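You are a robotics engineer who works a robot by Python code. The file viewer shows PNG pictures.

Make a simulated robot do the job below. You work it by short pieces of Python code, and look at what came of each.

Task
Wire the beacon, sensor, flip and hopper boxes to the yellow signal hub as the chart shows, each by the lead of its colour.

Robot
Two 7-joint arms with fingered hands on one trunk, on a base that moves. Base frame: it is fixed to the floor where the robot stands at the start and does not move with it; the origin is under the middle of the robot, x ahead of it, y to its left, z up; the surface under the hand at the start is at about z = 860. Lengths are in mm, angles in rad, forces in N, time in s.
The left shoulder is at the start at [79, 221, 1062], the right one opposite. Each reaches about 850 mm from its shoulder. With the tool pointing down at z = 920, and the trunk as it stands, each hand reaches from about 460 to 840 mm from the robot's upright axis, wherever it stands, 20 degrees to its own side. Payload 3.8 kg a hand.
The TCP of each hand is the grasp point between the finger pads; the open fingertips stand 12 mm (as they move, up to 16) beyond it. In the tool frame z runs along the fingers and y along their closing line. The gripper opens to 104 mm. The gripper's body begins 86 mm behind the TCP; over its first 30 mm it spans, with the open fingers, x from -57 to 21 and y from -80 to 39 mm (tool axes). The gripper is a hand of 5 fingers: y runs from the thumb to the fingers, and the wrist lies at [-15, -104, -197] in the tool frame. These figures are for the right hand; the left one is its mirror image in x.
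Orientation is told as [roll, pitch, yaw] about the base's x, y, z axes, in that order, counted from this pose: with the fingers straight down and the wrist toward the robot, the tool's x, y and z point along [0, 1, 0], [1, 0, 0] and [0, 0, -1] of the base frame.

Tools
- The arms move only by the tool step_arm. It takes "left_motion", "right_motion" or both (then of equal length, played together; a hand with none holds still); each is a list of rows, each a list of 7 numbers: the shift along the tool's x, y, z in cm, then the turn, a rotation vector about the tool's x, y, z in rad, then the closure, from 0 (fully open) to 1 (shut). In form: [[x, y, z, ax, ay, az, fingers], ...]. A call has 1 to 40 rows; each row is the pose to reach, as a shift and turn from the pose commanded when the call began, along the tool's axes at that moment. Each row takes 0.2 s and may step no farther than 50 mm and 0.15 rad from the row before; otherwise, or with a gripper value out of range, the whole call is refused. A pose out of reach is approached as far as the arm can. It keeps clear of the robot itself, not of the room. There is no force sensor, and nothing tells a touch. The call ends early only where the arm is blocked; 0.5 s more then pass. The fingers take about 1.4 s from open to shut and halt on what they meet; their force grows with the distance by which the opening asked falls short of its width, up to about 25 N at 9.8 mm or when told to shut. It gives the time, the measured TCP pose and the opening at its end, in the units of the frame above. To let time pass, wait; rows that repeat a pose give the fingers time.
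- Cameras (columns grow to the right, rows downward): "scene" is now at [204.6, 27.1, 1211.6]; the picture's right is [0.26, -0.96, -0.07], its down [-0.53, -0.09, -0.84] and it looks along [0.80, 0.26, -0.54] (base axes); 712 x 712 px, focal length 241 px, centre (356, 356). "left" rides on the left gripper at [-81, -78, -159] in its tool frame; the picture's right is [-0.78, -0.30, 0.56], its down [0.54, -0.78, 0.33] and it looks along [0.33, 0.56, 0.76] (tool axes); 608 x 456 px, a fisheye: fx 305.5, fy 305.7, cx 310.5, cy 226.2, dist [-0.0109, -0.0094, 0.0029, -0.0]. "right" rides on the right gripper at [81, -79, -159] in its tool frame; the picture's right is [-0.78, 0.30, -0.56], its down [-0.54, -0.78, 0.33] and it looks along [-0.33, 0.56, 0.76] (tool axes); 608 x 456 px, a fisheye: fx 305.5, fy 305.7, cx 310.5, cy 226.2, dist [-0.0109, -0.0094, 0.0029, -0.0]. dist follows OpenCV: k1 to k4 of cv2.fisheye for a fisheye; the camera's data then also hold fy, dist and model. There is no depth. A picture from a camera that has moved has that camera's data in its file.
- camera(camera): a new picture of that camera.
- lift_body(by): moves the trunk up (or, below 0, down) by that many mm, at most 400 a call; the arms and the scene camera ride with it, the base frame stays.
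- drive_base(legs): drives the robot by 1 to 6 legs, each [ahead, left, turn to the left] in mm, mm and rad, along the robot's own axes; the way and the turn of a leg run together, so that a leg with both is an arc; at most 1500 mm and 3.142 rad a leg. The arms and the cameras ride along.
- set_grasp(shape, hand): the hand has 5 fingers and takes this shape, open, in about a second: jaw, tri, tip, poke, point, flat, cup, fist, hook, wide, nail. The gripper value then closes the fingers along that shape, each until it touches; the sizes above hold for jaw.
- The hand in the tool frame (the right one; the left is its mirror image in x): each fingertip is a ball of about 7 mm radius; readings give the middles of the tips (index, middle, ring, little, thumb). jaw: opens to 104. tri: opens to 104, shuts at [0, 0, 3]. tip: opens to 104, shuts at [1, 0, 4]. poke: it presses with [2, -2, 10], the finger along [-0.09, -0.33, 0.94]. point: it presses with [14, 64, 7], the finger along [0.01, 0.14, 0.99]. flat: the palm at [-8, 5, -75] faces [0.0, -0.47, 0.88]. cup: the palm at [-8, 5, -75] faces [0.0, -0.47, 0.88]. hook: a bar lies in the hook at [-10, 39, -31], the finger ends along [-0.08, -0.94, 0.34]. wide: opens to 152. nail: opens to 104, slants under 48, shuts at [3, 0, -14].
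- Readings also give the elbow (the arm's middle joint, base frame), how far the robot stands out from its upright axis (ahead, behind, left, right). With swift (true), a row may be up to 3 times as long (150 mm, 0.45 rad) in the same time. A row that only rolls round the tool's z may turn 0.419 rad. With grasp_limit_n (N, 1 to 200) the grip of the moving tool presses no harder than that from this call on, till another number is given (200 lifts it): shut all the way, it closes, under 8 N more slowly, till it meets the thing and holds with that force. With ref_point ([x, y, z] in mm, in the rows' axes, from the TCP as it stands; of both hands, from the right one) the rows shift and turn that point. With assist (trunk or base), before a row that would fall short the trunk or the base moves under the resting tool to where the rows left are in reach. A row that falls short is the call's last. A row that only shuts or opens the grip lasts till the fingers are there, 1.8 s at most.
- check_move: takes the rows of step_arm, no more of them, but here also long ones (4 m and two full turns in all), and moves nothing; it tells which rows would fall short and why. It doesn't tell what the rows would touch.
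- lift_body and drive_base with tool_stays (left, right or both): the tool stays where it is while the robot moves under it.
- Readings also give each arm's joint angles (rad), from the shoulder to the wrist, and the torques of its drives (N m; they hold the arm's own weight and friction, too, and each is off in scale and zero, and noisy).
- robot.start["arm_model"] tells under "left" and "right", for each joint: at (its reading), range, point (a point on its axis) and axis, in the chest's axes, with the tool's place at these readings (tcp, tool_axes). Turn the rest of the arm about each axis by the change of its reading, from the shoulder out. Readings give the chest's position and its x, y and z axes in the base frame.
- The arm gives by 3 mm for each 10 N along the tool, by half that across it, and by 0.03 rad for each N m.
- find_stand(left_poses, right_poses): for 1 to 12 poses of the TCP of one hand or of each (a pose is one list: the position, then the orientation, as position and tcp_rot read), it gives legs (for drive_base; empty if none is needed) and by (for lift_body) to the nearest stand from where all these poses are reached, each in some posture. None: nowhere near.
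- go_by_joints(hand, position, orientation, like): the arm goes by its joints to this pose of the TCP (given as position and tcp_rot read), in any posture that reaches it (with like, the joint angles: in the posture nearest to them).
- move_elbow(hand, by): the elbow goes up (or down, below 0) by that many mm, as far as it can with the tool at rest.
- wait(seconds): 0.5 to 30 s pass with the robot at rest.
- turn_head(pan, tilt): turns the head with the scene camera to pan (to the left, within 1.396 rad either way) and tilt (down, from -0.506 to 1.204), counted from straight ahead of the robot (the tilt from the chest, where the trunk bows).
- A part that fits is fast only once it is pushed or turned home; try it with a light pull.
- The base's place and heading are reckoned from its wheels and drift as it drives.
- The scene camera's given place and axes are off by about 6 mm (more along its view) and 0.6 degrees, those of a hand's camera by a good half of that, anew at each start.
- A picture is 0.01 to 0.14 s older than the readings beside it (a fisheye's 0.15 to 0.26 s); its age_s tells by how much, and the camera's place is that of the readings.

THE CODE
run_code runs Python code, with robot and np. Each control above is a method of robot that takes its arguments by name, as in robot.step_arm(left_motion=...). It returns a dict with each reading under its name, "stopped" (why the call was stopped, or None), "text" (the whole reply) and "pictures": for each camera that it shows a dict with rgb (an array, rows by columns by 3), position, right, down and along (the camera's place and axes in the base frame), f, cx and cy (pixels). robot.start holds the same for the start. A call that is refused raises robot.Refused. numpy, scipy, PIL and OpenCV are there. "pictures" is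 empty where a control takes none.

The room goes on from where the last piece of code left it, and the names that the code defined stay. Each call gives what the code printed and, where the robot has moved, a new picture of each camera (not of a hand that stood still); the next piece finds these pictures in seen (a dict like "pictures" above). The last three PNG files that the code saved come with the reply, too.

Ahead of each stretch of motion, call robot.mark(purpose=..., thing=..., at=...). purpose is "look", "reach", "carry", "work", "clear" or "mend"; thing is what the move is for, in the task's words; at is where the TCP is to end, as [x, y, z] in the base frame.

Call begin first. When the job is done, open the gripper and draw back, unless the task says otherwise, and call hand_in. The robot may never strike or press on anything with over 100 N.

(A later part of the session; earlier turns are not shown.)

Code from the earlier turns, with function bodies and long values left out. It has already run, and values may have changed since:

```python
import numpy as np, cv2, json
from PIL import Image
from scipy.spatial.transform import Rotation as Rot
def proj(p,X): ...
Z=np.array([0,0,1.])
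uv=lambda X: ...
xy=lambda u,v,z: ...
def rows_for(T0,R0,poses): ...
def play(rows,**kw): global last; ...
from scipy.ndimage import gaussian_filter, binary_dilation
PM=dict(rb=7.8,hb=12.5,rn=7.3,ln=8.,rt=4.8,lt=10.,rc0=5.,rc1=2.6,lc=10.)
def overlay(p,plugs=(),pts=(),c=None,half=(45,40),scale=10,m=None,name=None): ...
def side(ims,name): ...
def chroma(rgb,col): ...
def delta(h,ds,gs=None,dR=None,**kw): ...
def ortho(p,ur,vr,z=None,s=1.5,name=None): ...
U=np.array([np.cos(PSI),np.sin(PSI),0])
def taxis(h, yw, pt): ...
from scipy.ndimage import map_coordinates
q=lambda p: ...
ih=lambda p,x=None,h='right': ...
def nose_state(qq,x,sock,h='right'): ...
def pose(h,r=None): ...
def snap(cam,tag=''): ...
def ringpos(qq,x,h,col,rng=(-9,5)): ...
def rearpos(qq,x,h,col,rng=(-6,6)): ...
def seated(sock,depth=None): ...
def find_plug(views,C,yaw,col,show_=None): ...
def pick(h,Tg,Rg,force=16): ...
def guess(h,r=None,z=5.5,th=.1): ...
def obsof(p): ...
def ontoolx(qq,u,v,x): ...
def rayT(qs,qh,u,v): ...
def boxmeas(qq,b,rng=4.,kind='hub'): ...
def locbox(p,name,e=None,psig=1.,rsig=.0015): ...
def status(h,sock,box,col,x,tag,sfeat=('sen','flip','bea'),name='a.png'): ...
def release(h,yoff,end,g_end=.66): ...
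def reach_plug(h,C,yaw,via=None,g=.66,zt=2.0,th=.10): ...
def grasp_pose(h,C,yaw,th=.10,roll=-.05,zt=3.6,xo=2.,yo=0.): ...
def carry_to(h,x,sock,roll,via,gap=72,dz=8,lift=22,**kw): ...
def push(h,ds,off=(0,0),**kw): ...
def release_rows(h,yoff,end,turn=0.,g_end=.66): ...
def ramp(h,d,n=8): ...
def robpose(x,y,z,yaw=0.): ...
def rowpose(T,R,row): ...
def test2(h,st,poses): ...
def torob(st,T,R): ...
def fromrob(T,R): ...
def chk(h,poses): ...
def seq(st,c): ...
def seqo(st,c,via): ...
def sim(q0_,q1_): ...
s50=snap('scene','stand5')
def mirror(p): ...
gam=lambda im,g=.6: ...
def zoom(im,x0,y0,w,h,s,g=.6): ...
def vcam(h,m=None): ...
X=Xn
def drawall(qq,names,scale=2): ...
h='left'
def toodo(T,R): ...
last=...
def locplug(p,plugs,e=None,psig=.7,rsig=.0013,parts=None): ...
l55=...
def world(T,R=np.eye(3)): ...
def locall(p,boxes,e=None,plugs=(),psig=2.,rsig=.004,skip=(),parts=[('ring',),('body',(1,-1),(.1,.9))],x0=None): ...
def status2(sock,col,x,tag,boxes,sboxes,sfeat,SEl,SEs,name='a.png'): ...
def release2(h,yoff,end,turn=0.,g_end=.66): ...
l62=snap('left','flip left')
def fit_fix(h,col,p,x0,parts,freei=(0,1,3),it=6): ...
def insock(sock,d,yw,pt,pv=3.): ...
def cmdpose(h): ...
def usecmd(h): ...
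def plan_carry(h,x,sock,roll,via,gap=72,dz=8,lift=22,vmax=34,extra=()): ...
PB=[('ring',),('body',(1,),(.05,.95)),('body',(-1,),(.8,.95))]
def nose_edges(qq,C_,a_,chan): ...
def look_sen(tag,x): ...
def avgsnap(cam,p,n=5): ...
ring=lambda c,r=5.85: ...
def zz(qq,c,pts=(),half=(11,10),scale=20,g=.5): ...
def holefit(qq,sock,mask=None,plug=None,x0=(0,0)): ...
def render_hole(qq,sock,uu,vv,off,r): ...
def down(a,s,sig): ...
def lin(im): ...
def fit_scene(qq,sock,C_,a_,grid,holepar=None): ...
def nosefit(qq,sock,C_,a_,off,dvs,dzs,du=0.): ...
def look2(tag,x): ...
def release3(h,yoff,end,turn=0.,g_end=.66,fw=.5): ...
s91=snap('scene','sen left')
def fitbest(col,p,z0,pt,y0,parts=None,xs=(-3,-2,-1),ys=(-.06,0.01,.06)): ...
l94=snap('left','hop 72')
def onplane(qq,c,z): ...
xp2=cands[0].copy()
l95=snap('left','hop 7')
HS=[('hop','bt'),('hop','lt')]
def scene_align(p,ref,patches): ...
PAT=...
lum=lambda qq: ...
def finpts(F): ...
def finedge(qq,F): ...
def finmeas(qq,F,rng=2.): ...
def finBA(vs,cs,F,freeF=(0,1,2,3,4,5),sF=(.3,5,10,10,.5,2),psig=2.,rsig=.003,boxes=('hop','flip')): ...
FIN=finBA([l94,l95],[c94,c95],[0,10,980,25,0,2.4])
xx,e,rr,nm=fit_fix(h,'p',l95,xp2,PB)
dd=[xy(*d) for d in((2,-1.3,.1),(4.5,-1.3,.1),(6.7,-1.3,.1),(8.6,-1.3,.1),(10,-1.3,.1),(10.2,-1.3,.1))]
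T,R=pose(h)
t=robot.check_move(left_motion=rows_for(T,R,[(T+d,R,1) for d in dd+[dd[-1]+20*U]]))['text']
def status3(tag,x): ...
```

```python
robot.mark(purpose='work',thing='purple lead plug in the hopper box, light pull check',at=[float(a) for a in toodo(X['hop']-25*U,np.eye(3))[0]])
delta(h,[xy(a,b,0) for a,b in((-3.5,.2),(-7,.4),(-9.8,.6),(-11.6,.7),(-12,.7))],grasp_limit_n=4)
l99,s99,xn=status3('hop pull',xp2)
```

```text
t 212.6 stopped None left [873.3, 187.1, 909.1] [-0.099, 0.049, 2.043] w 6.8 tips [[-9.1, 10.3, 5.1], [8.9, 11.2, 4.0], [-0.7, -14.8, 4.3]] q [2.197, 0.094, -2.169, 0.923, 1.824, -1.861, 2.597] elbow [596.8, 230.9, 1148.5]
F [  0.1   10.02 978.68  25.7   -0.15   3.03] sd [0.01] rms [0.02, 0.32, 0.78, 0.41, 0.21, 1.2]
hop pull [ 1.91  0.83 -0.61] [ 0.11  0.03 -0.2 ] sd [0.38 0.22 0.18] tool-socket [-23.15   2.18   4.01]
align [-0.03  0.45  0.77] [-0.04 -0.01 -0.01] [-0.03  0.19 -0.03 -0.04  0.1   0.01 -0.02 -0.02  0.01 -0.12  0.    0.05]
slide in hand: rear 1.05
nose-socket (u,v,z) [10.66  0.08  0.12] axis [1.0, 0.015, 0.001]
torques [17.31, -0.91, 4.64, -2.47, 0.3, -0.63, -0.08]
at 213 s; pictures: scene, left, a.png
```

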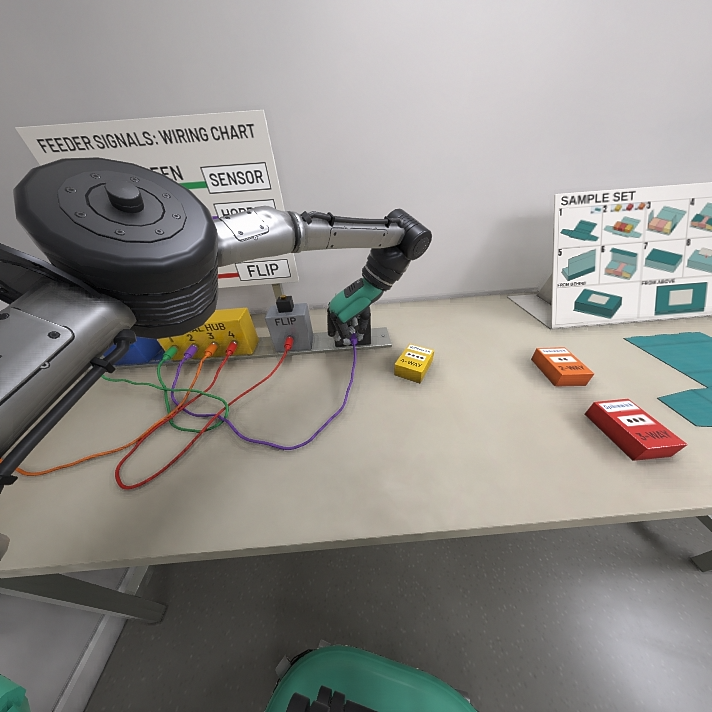

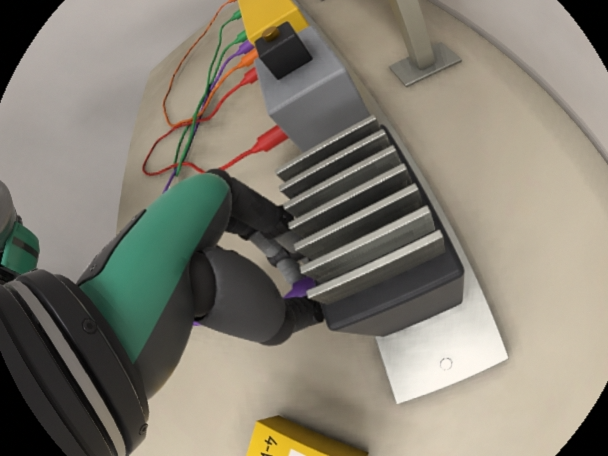

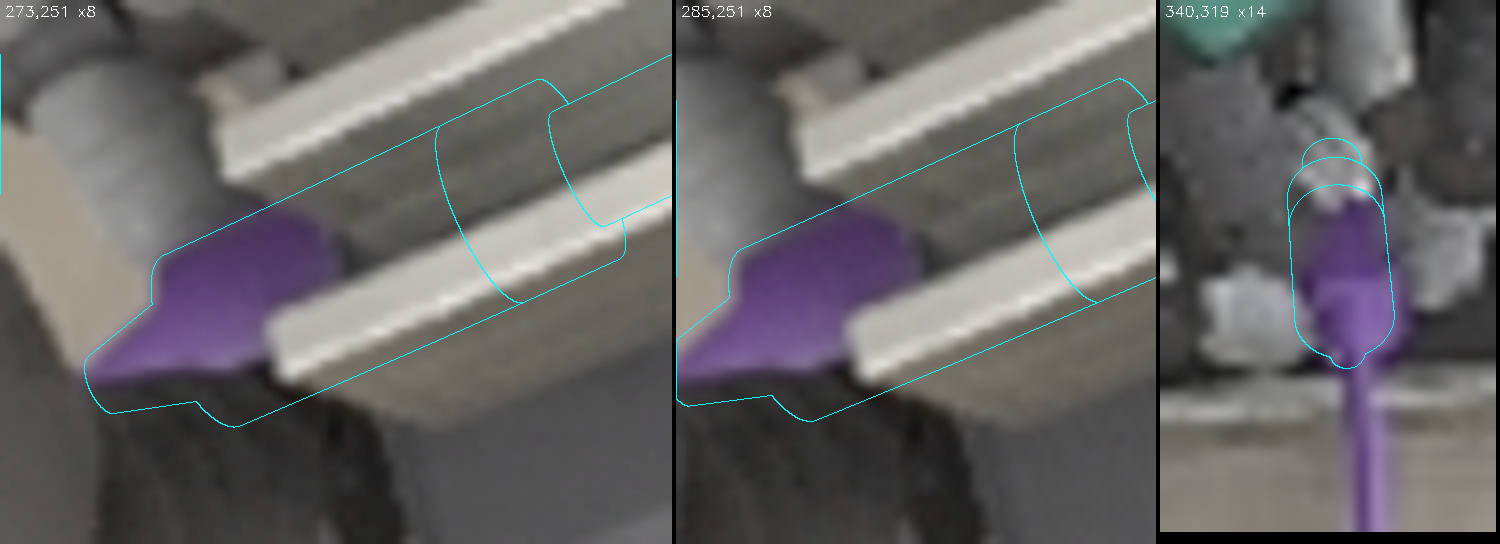

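```python
T,R=pose(h);up=-R[:,2]*.5+Z*.5;sh=R[:,1]*-2.3
ds=[sh*.7+.8*U,sh+.8*U,sh-1*U+5*up,sh-5*U+18*up,sh-15*U+36*up,xy(-36,0,58),xy(-62,4,80),xy(-86,8,99),xy(-103,11,112),xy(-111,12,118),xy(-113,12,119.5),xy(-113.1,12,119.6)]
ts=[0,0,0,0,.04,.2,.45,.7,.9,.98,1,1];gs=[.82,.74,.70,.67,.62,.5,.36,.22,.08,0,0,0]
rows=rows_for(T,R,[(T+d,Rot.from_euler('z',-.32*t).as_matrix()@R,g) for d,t,g in zip(ds,ts,gs)])
rr=[[0,0,0,0,0,0,float(min(g,.66))] for g in gs]
t=robot.check_move(left_motion=rows,right_motion=rr)['text'];print(t[:60]);assert 'short' not in t
robot.mark(purpose='clear',thing='purple lead plug in the hopper box',at=[float(a) for a in toodo(T+ds[-1],R)[0]])
play({'left':rows,'right':rr})
l100=snap('left','end');s100=snap('scene','end');v100=snap('right','end')
```

```text
every row is in reach
left fingertips at the last pose, as n
t 216.1 stopped None left [762.2, 154.2, 1028.8] [-0.097, 0.055, 1.722] w 96.0 tips [[-9.1, 59.2, 3.1], [9.6, 59.7, 4.2], [-0.3, -58.9, 1.5]] q [2.623, 0.33, -2.087, 1.569, 1.944, -1.894, 2.592] elbow [513.8, 293.7, 1253.0]
t 216.1 stopped None right [751.9, -384.4, 1189.2] [0.001, -0.003, 0.104] w 99.2 tips [[8.7, 59.4, 2.6], [-9.0, 58.6, 4.4], [-0.2, -60.7, 1.0]] q [2.684, 1.33, -1.538, 1.646, -1.501, 1.81, -2.812] elbow [459.3, -506.2, 1135.6]
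at 218 s; pictures: scene, right, left
```

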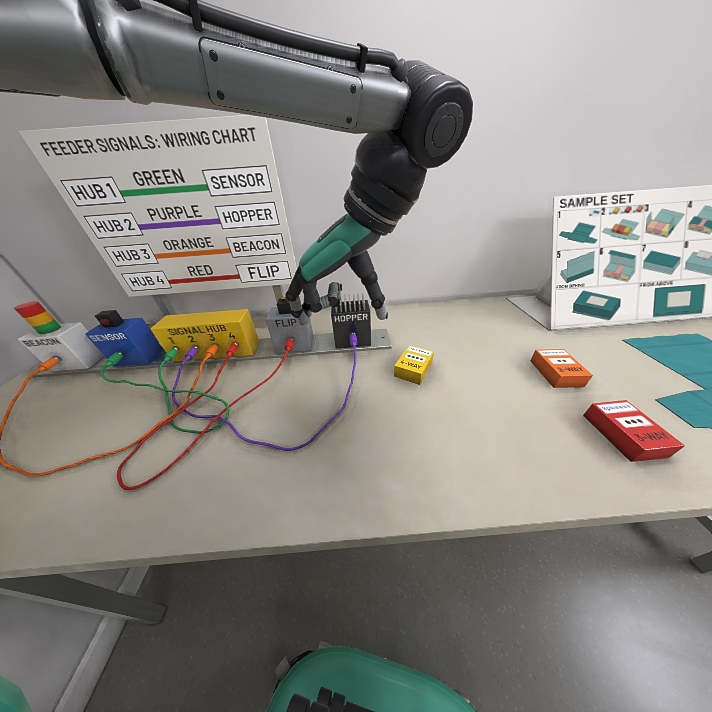

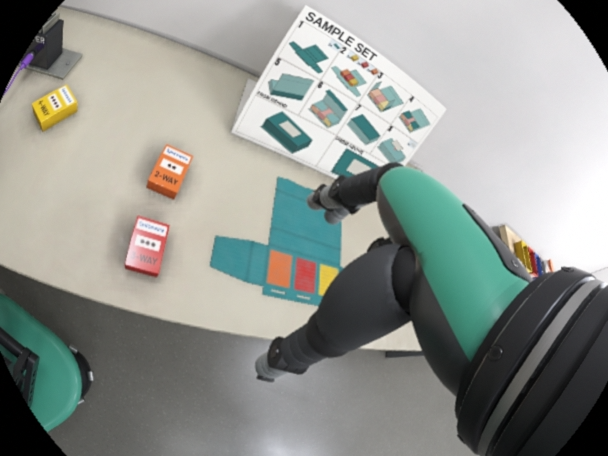

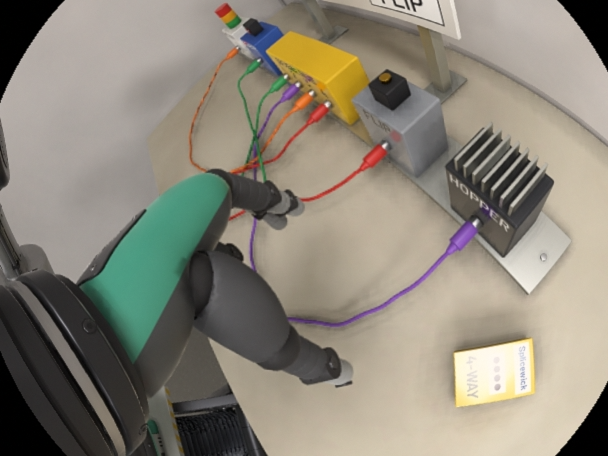

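```python
l100['rgb']=avgsnap('left',l100,4)['rgb'];s100['rgb']=avgsnap('scene',s100,4)['rgb']
locall(l100,['hop','flip','hub'],None,(),psig=2.5,rsig=.003,skip=HS)
locall(s100,['hub','sen','bea','hop'],None,(),psig=1.,rsig=.002,skip=[('hop','bt')])
ALL=list(zip(('bea','sen','h1','h2','h3','h4','flip','hop'),'oggporrp'))
def depth(qq,sock,col):
    C_,a_=seated(sock);w=qq['position']-C_;e1=w-(w@a_)*a_;e1/=np.linalg.norm(e1);e2=np.cross(a_,e1)
    ss=np.arange(-9,7,.05);f=qq['rgb'].astype(float);ch=chroma(qq['rgb'],col)/(f.sum(-1)+60);t=np.linspace(-.7,.7,9)[:,None];pr=[]
    for s in ss:
        pp=proj(qq,C_+(PM['hb']+s)*a_+PM['rn']*(np.cos(t)*e1+np.sin(t)*e2))-.5;pr.append(map_coordinates(ch,[pp[:,1],pp[:,0]],order=1).mean())
    g=-gaussian_filter(np.array(pr),12,order=1);g[:30]=g[-30:]=0;return round(float(ss[g.argmax()]),1)
print('offset from flush, hand cam',{k:depth(q(l100),k,c) for k,c in ALL});print('scene',{k:depth(q(s100),k,c) for k,c in ALL})
rowsI=[np.hstack([gam(overlay(q(l100),[seated(k)],c=proj(q(l100),seated(k)[0]+6*U),half=(24,24),scale=7),.75) for k,c in ALL[i:i+4]]) for i in(0,4)]
Image.fromarray(np.vstack(rowsI)).save('a.png')
Image.fromarray(cv2.resize(gam(s100['rgb'][100:420,0:400],.8),None,fx=3.6,fy=3.6,interpolation=cv2.INTER_CUBIC)).save('b.png')
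side([ortho(q(p),(520,960),(-760,-180),s=1.1) for p in(s50,s100)],'c.png');print(uv(pose('left')[0]))
```

```text
locall [ 1.94  1.48 -2.2 ] [ 0.1  -0.03 -0.13] sd [0.77 0.55 0.73] [0.11 0.14 0.07] pts []
   hop {'fl': (12, 0.0), 'br': (12, 0.0)}
   flip {'bt': (10, -0.4), 'lt': (12, -0.1), 'fl': (11, -0.1), 'br': (11, -0.2)}
   hub {'bt': (12, 0.2), 'lt': (12, 0.0), 'fl': (10, 0.0), 'br': (7, 0.0)}
locall [-0.04  0.17  0.17] [-0.07 -0.02  0.  ] sd [0.78 0.46 0.78] [0.06 0.09 0.06] pts []
   hub {'bt': (12, 0.1), 'lt': (12, -0.1), 'fl': (2, 0.1), 'br': (12, 0.0)}
   sen {'bt': (8, 0.0), 'lt': (9, -0.0), 'fl': (11, 0.0), 'br': (12, -0.3)}
   bea {'bt': (9, -0.0), 'lt': (7, 0.1), 'fl': (12, -0.2), 'br': (3, -0.0)}
   hop {'rt': (12, 0.1), 'lt': (10, 0.1), 'fr': (12, 0.0), 'fl': (12, -0.0)}
offset from flush, hand cam {'bea': 0.1, 'sen': -0.6, 'h1': -0.8, 'h2': -0.7, 'h3': -0.7, 'h4': -1.3, 'flip': -0.6, 'hop': -0.7}
scene {'bea': -0.5, 'sen': -1.5, 'h1': -1.6, 'h2': 2.6, 'h3': -1.4, 'h4': -2.7, 'flip': -1.1, 'hop': -1.2}
[ 763.74 -144.21 1027.53]
at 223 s; pictures: a.png, b.png, c.png
```

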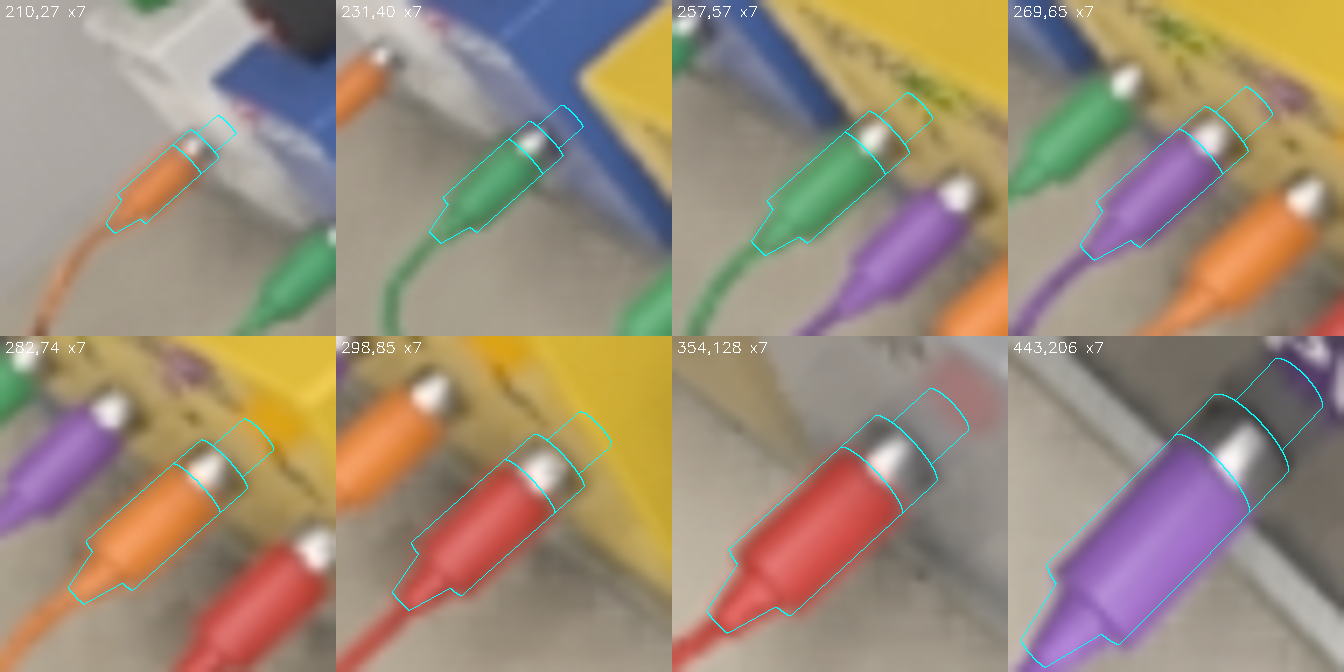

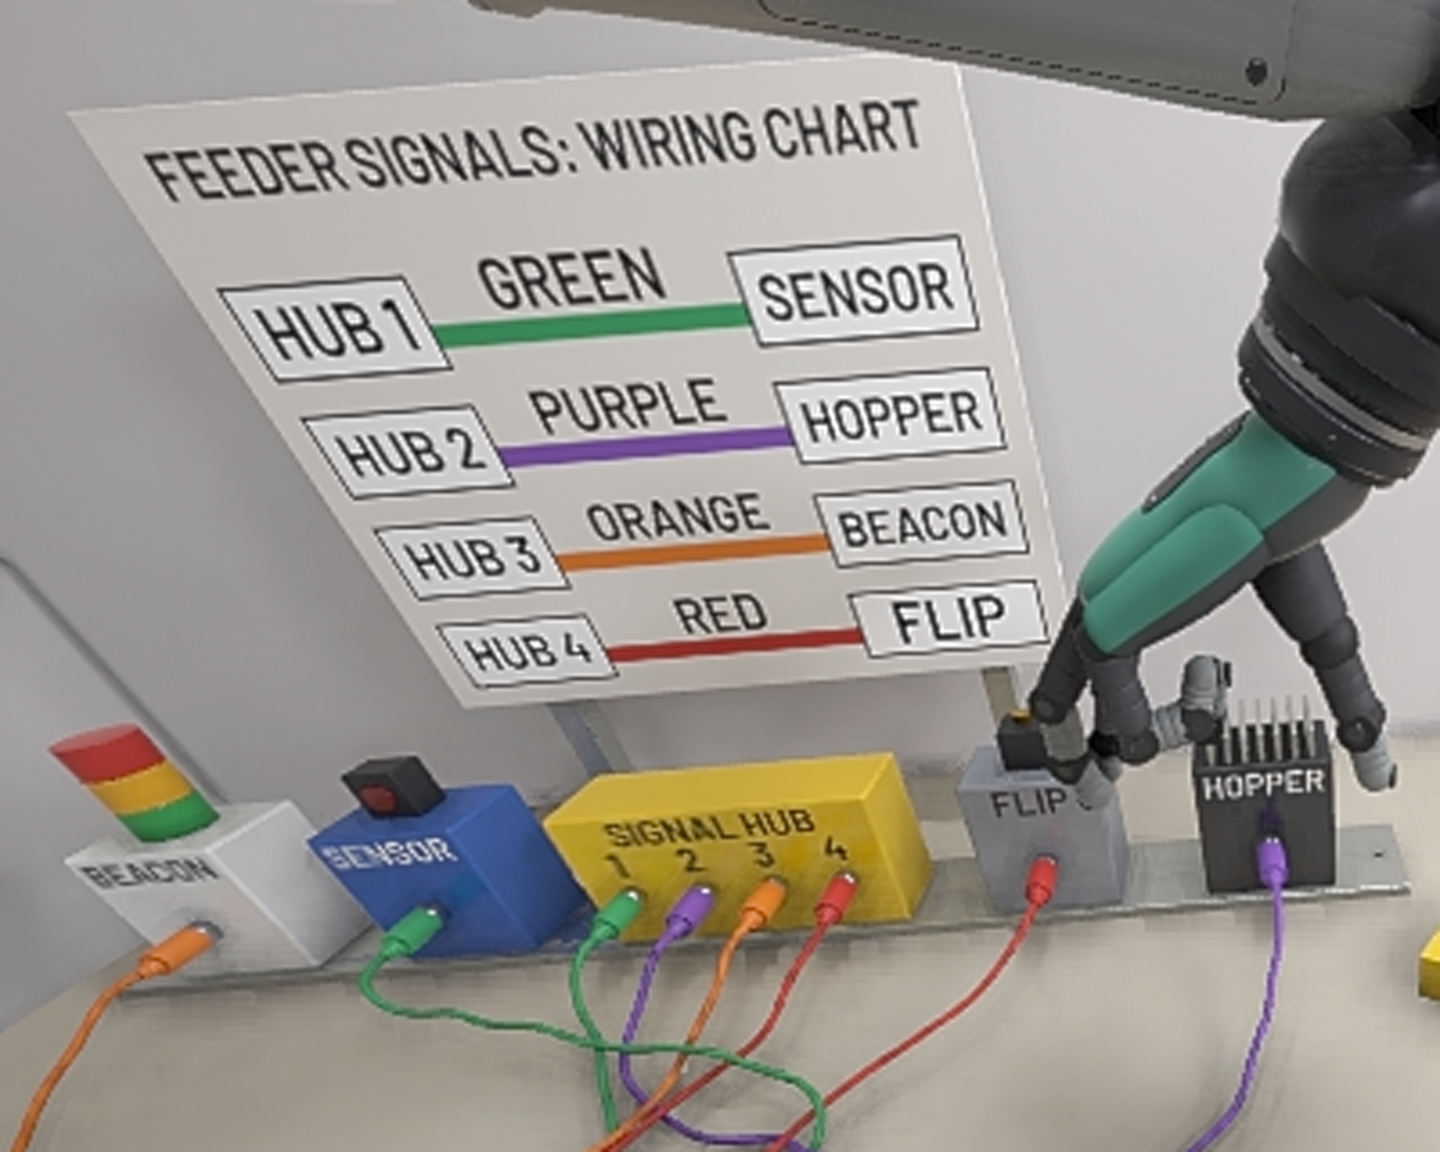

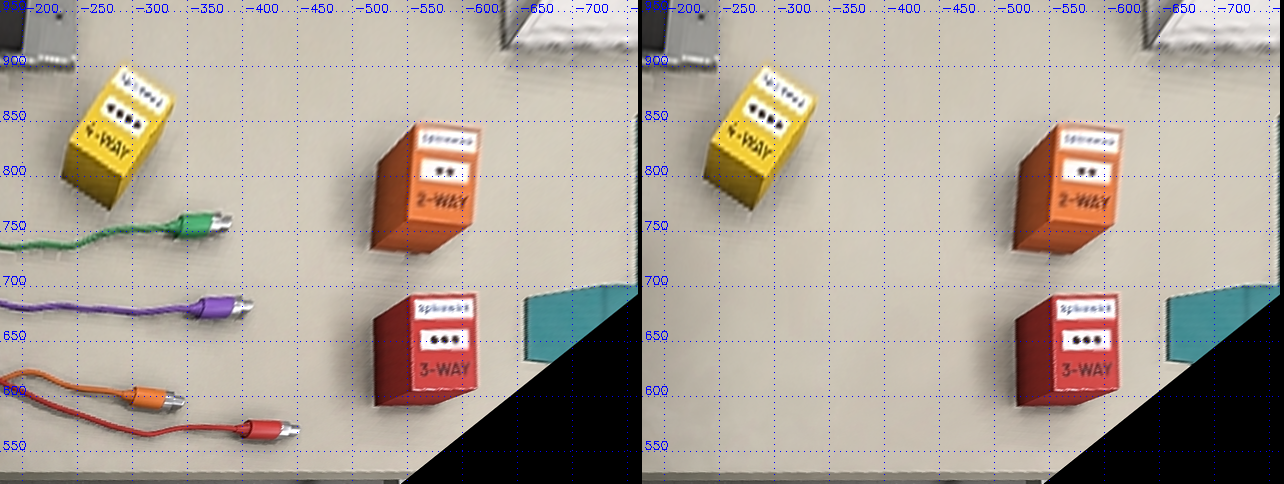

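```python
def reard(qq,sock,col):
    C_,a_=seated(sock);w=qq['position']-C_;e1=w-(w@a_)*a_;e1/=np.linalg.norm(e1);e2=np.cross(a_,e1)
    ss=np.arange(-6,6,.05);g0=qq['rgb'].astype(float);ch=chroma(qq['rgb'],col);pr=[]
    t=np.r_[np.linspace(-1.15,-.75,4),np.linspace(.75,1.15,4)][:,None]
    for s in ss:
        pp=proj(qq,C_+(-PM['hb']+s)*a_+PM['rb']*(np.cos(t)*e1*.3+np.sin(t)*e2))-.5;pr.append(map_coordinates(ch,[pp[:,1],pp[:,0]],order=1).mean())
    g=gaussian_filter(np.array(pr),10,order=1);g[:25]=g[-25:]=0;return round(float(ss[g.argmax()]),1)
for p in(l55,l62,l94,l100):
    print(p['tag'],{k:(depth(q(p),k,c),reard(q(p),k,c)) for k,c in ALL[2:7] if not(k=='flip' and p is l55)})
side([gam(overlay(q(p),[seated(k)] if ov else (),c=proj(q(p),seated(k)[0]+14*U),half=(17,17),scale=10),.75) for p,k,ov in((l55,'h4',0),(l55,'h3',0),(l62,'h4',0),(l62,'h3',0))],'a.png')
```

```text
flip 72 {'h1': (-0.1, 0.4), 'h2': (-0.3, 0.0), 'h3': (0.1, 0.3), 'h4': (-0.7, -0.2)}
flip left {'h1': (-0.3, 0.5), 'h2': (-0.6, -0.2), 'h3': (-0.2, 0.2), 'h4': (-0.9, -0.4), 'flip': (0.0, 0.1)}
hop 72 {'h1': (-0.5, -0.1), 'h2': (-0.5, -0.2), 'h3': (-0.2, -0.2), 'h4': (-1.0, -0.3), 'flip': (-0.2, 0.0)}
end {'h1': (-0.8, 0.1), 'h2': (-0.7, -0.4), 'h3': (-0.7, 0.0), 'h4': (-1.3, -0.4), 'flip': (-0.6, -0.2)}
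at 223 s; pictures: a.png
```

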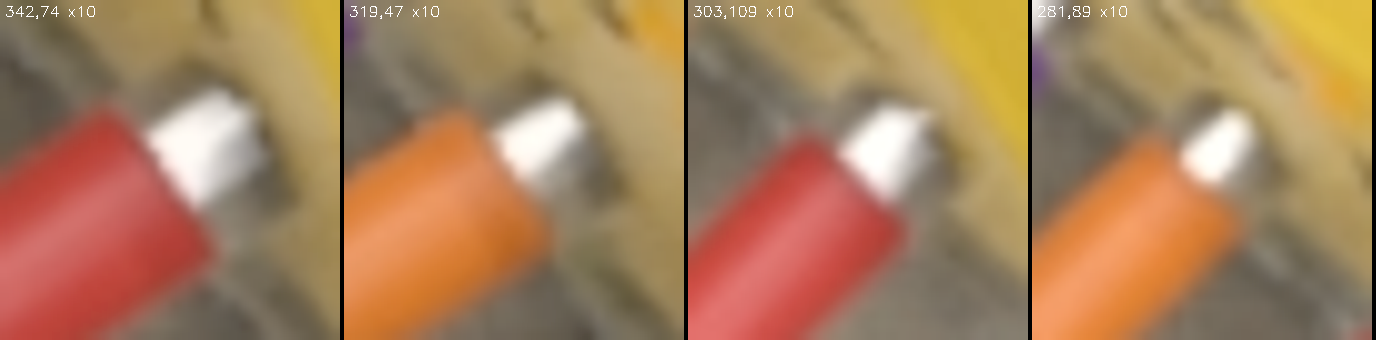

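Request:
hand_in()

```text
Handed in.
```

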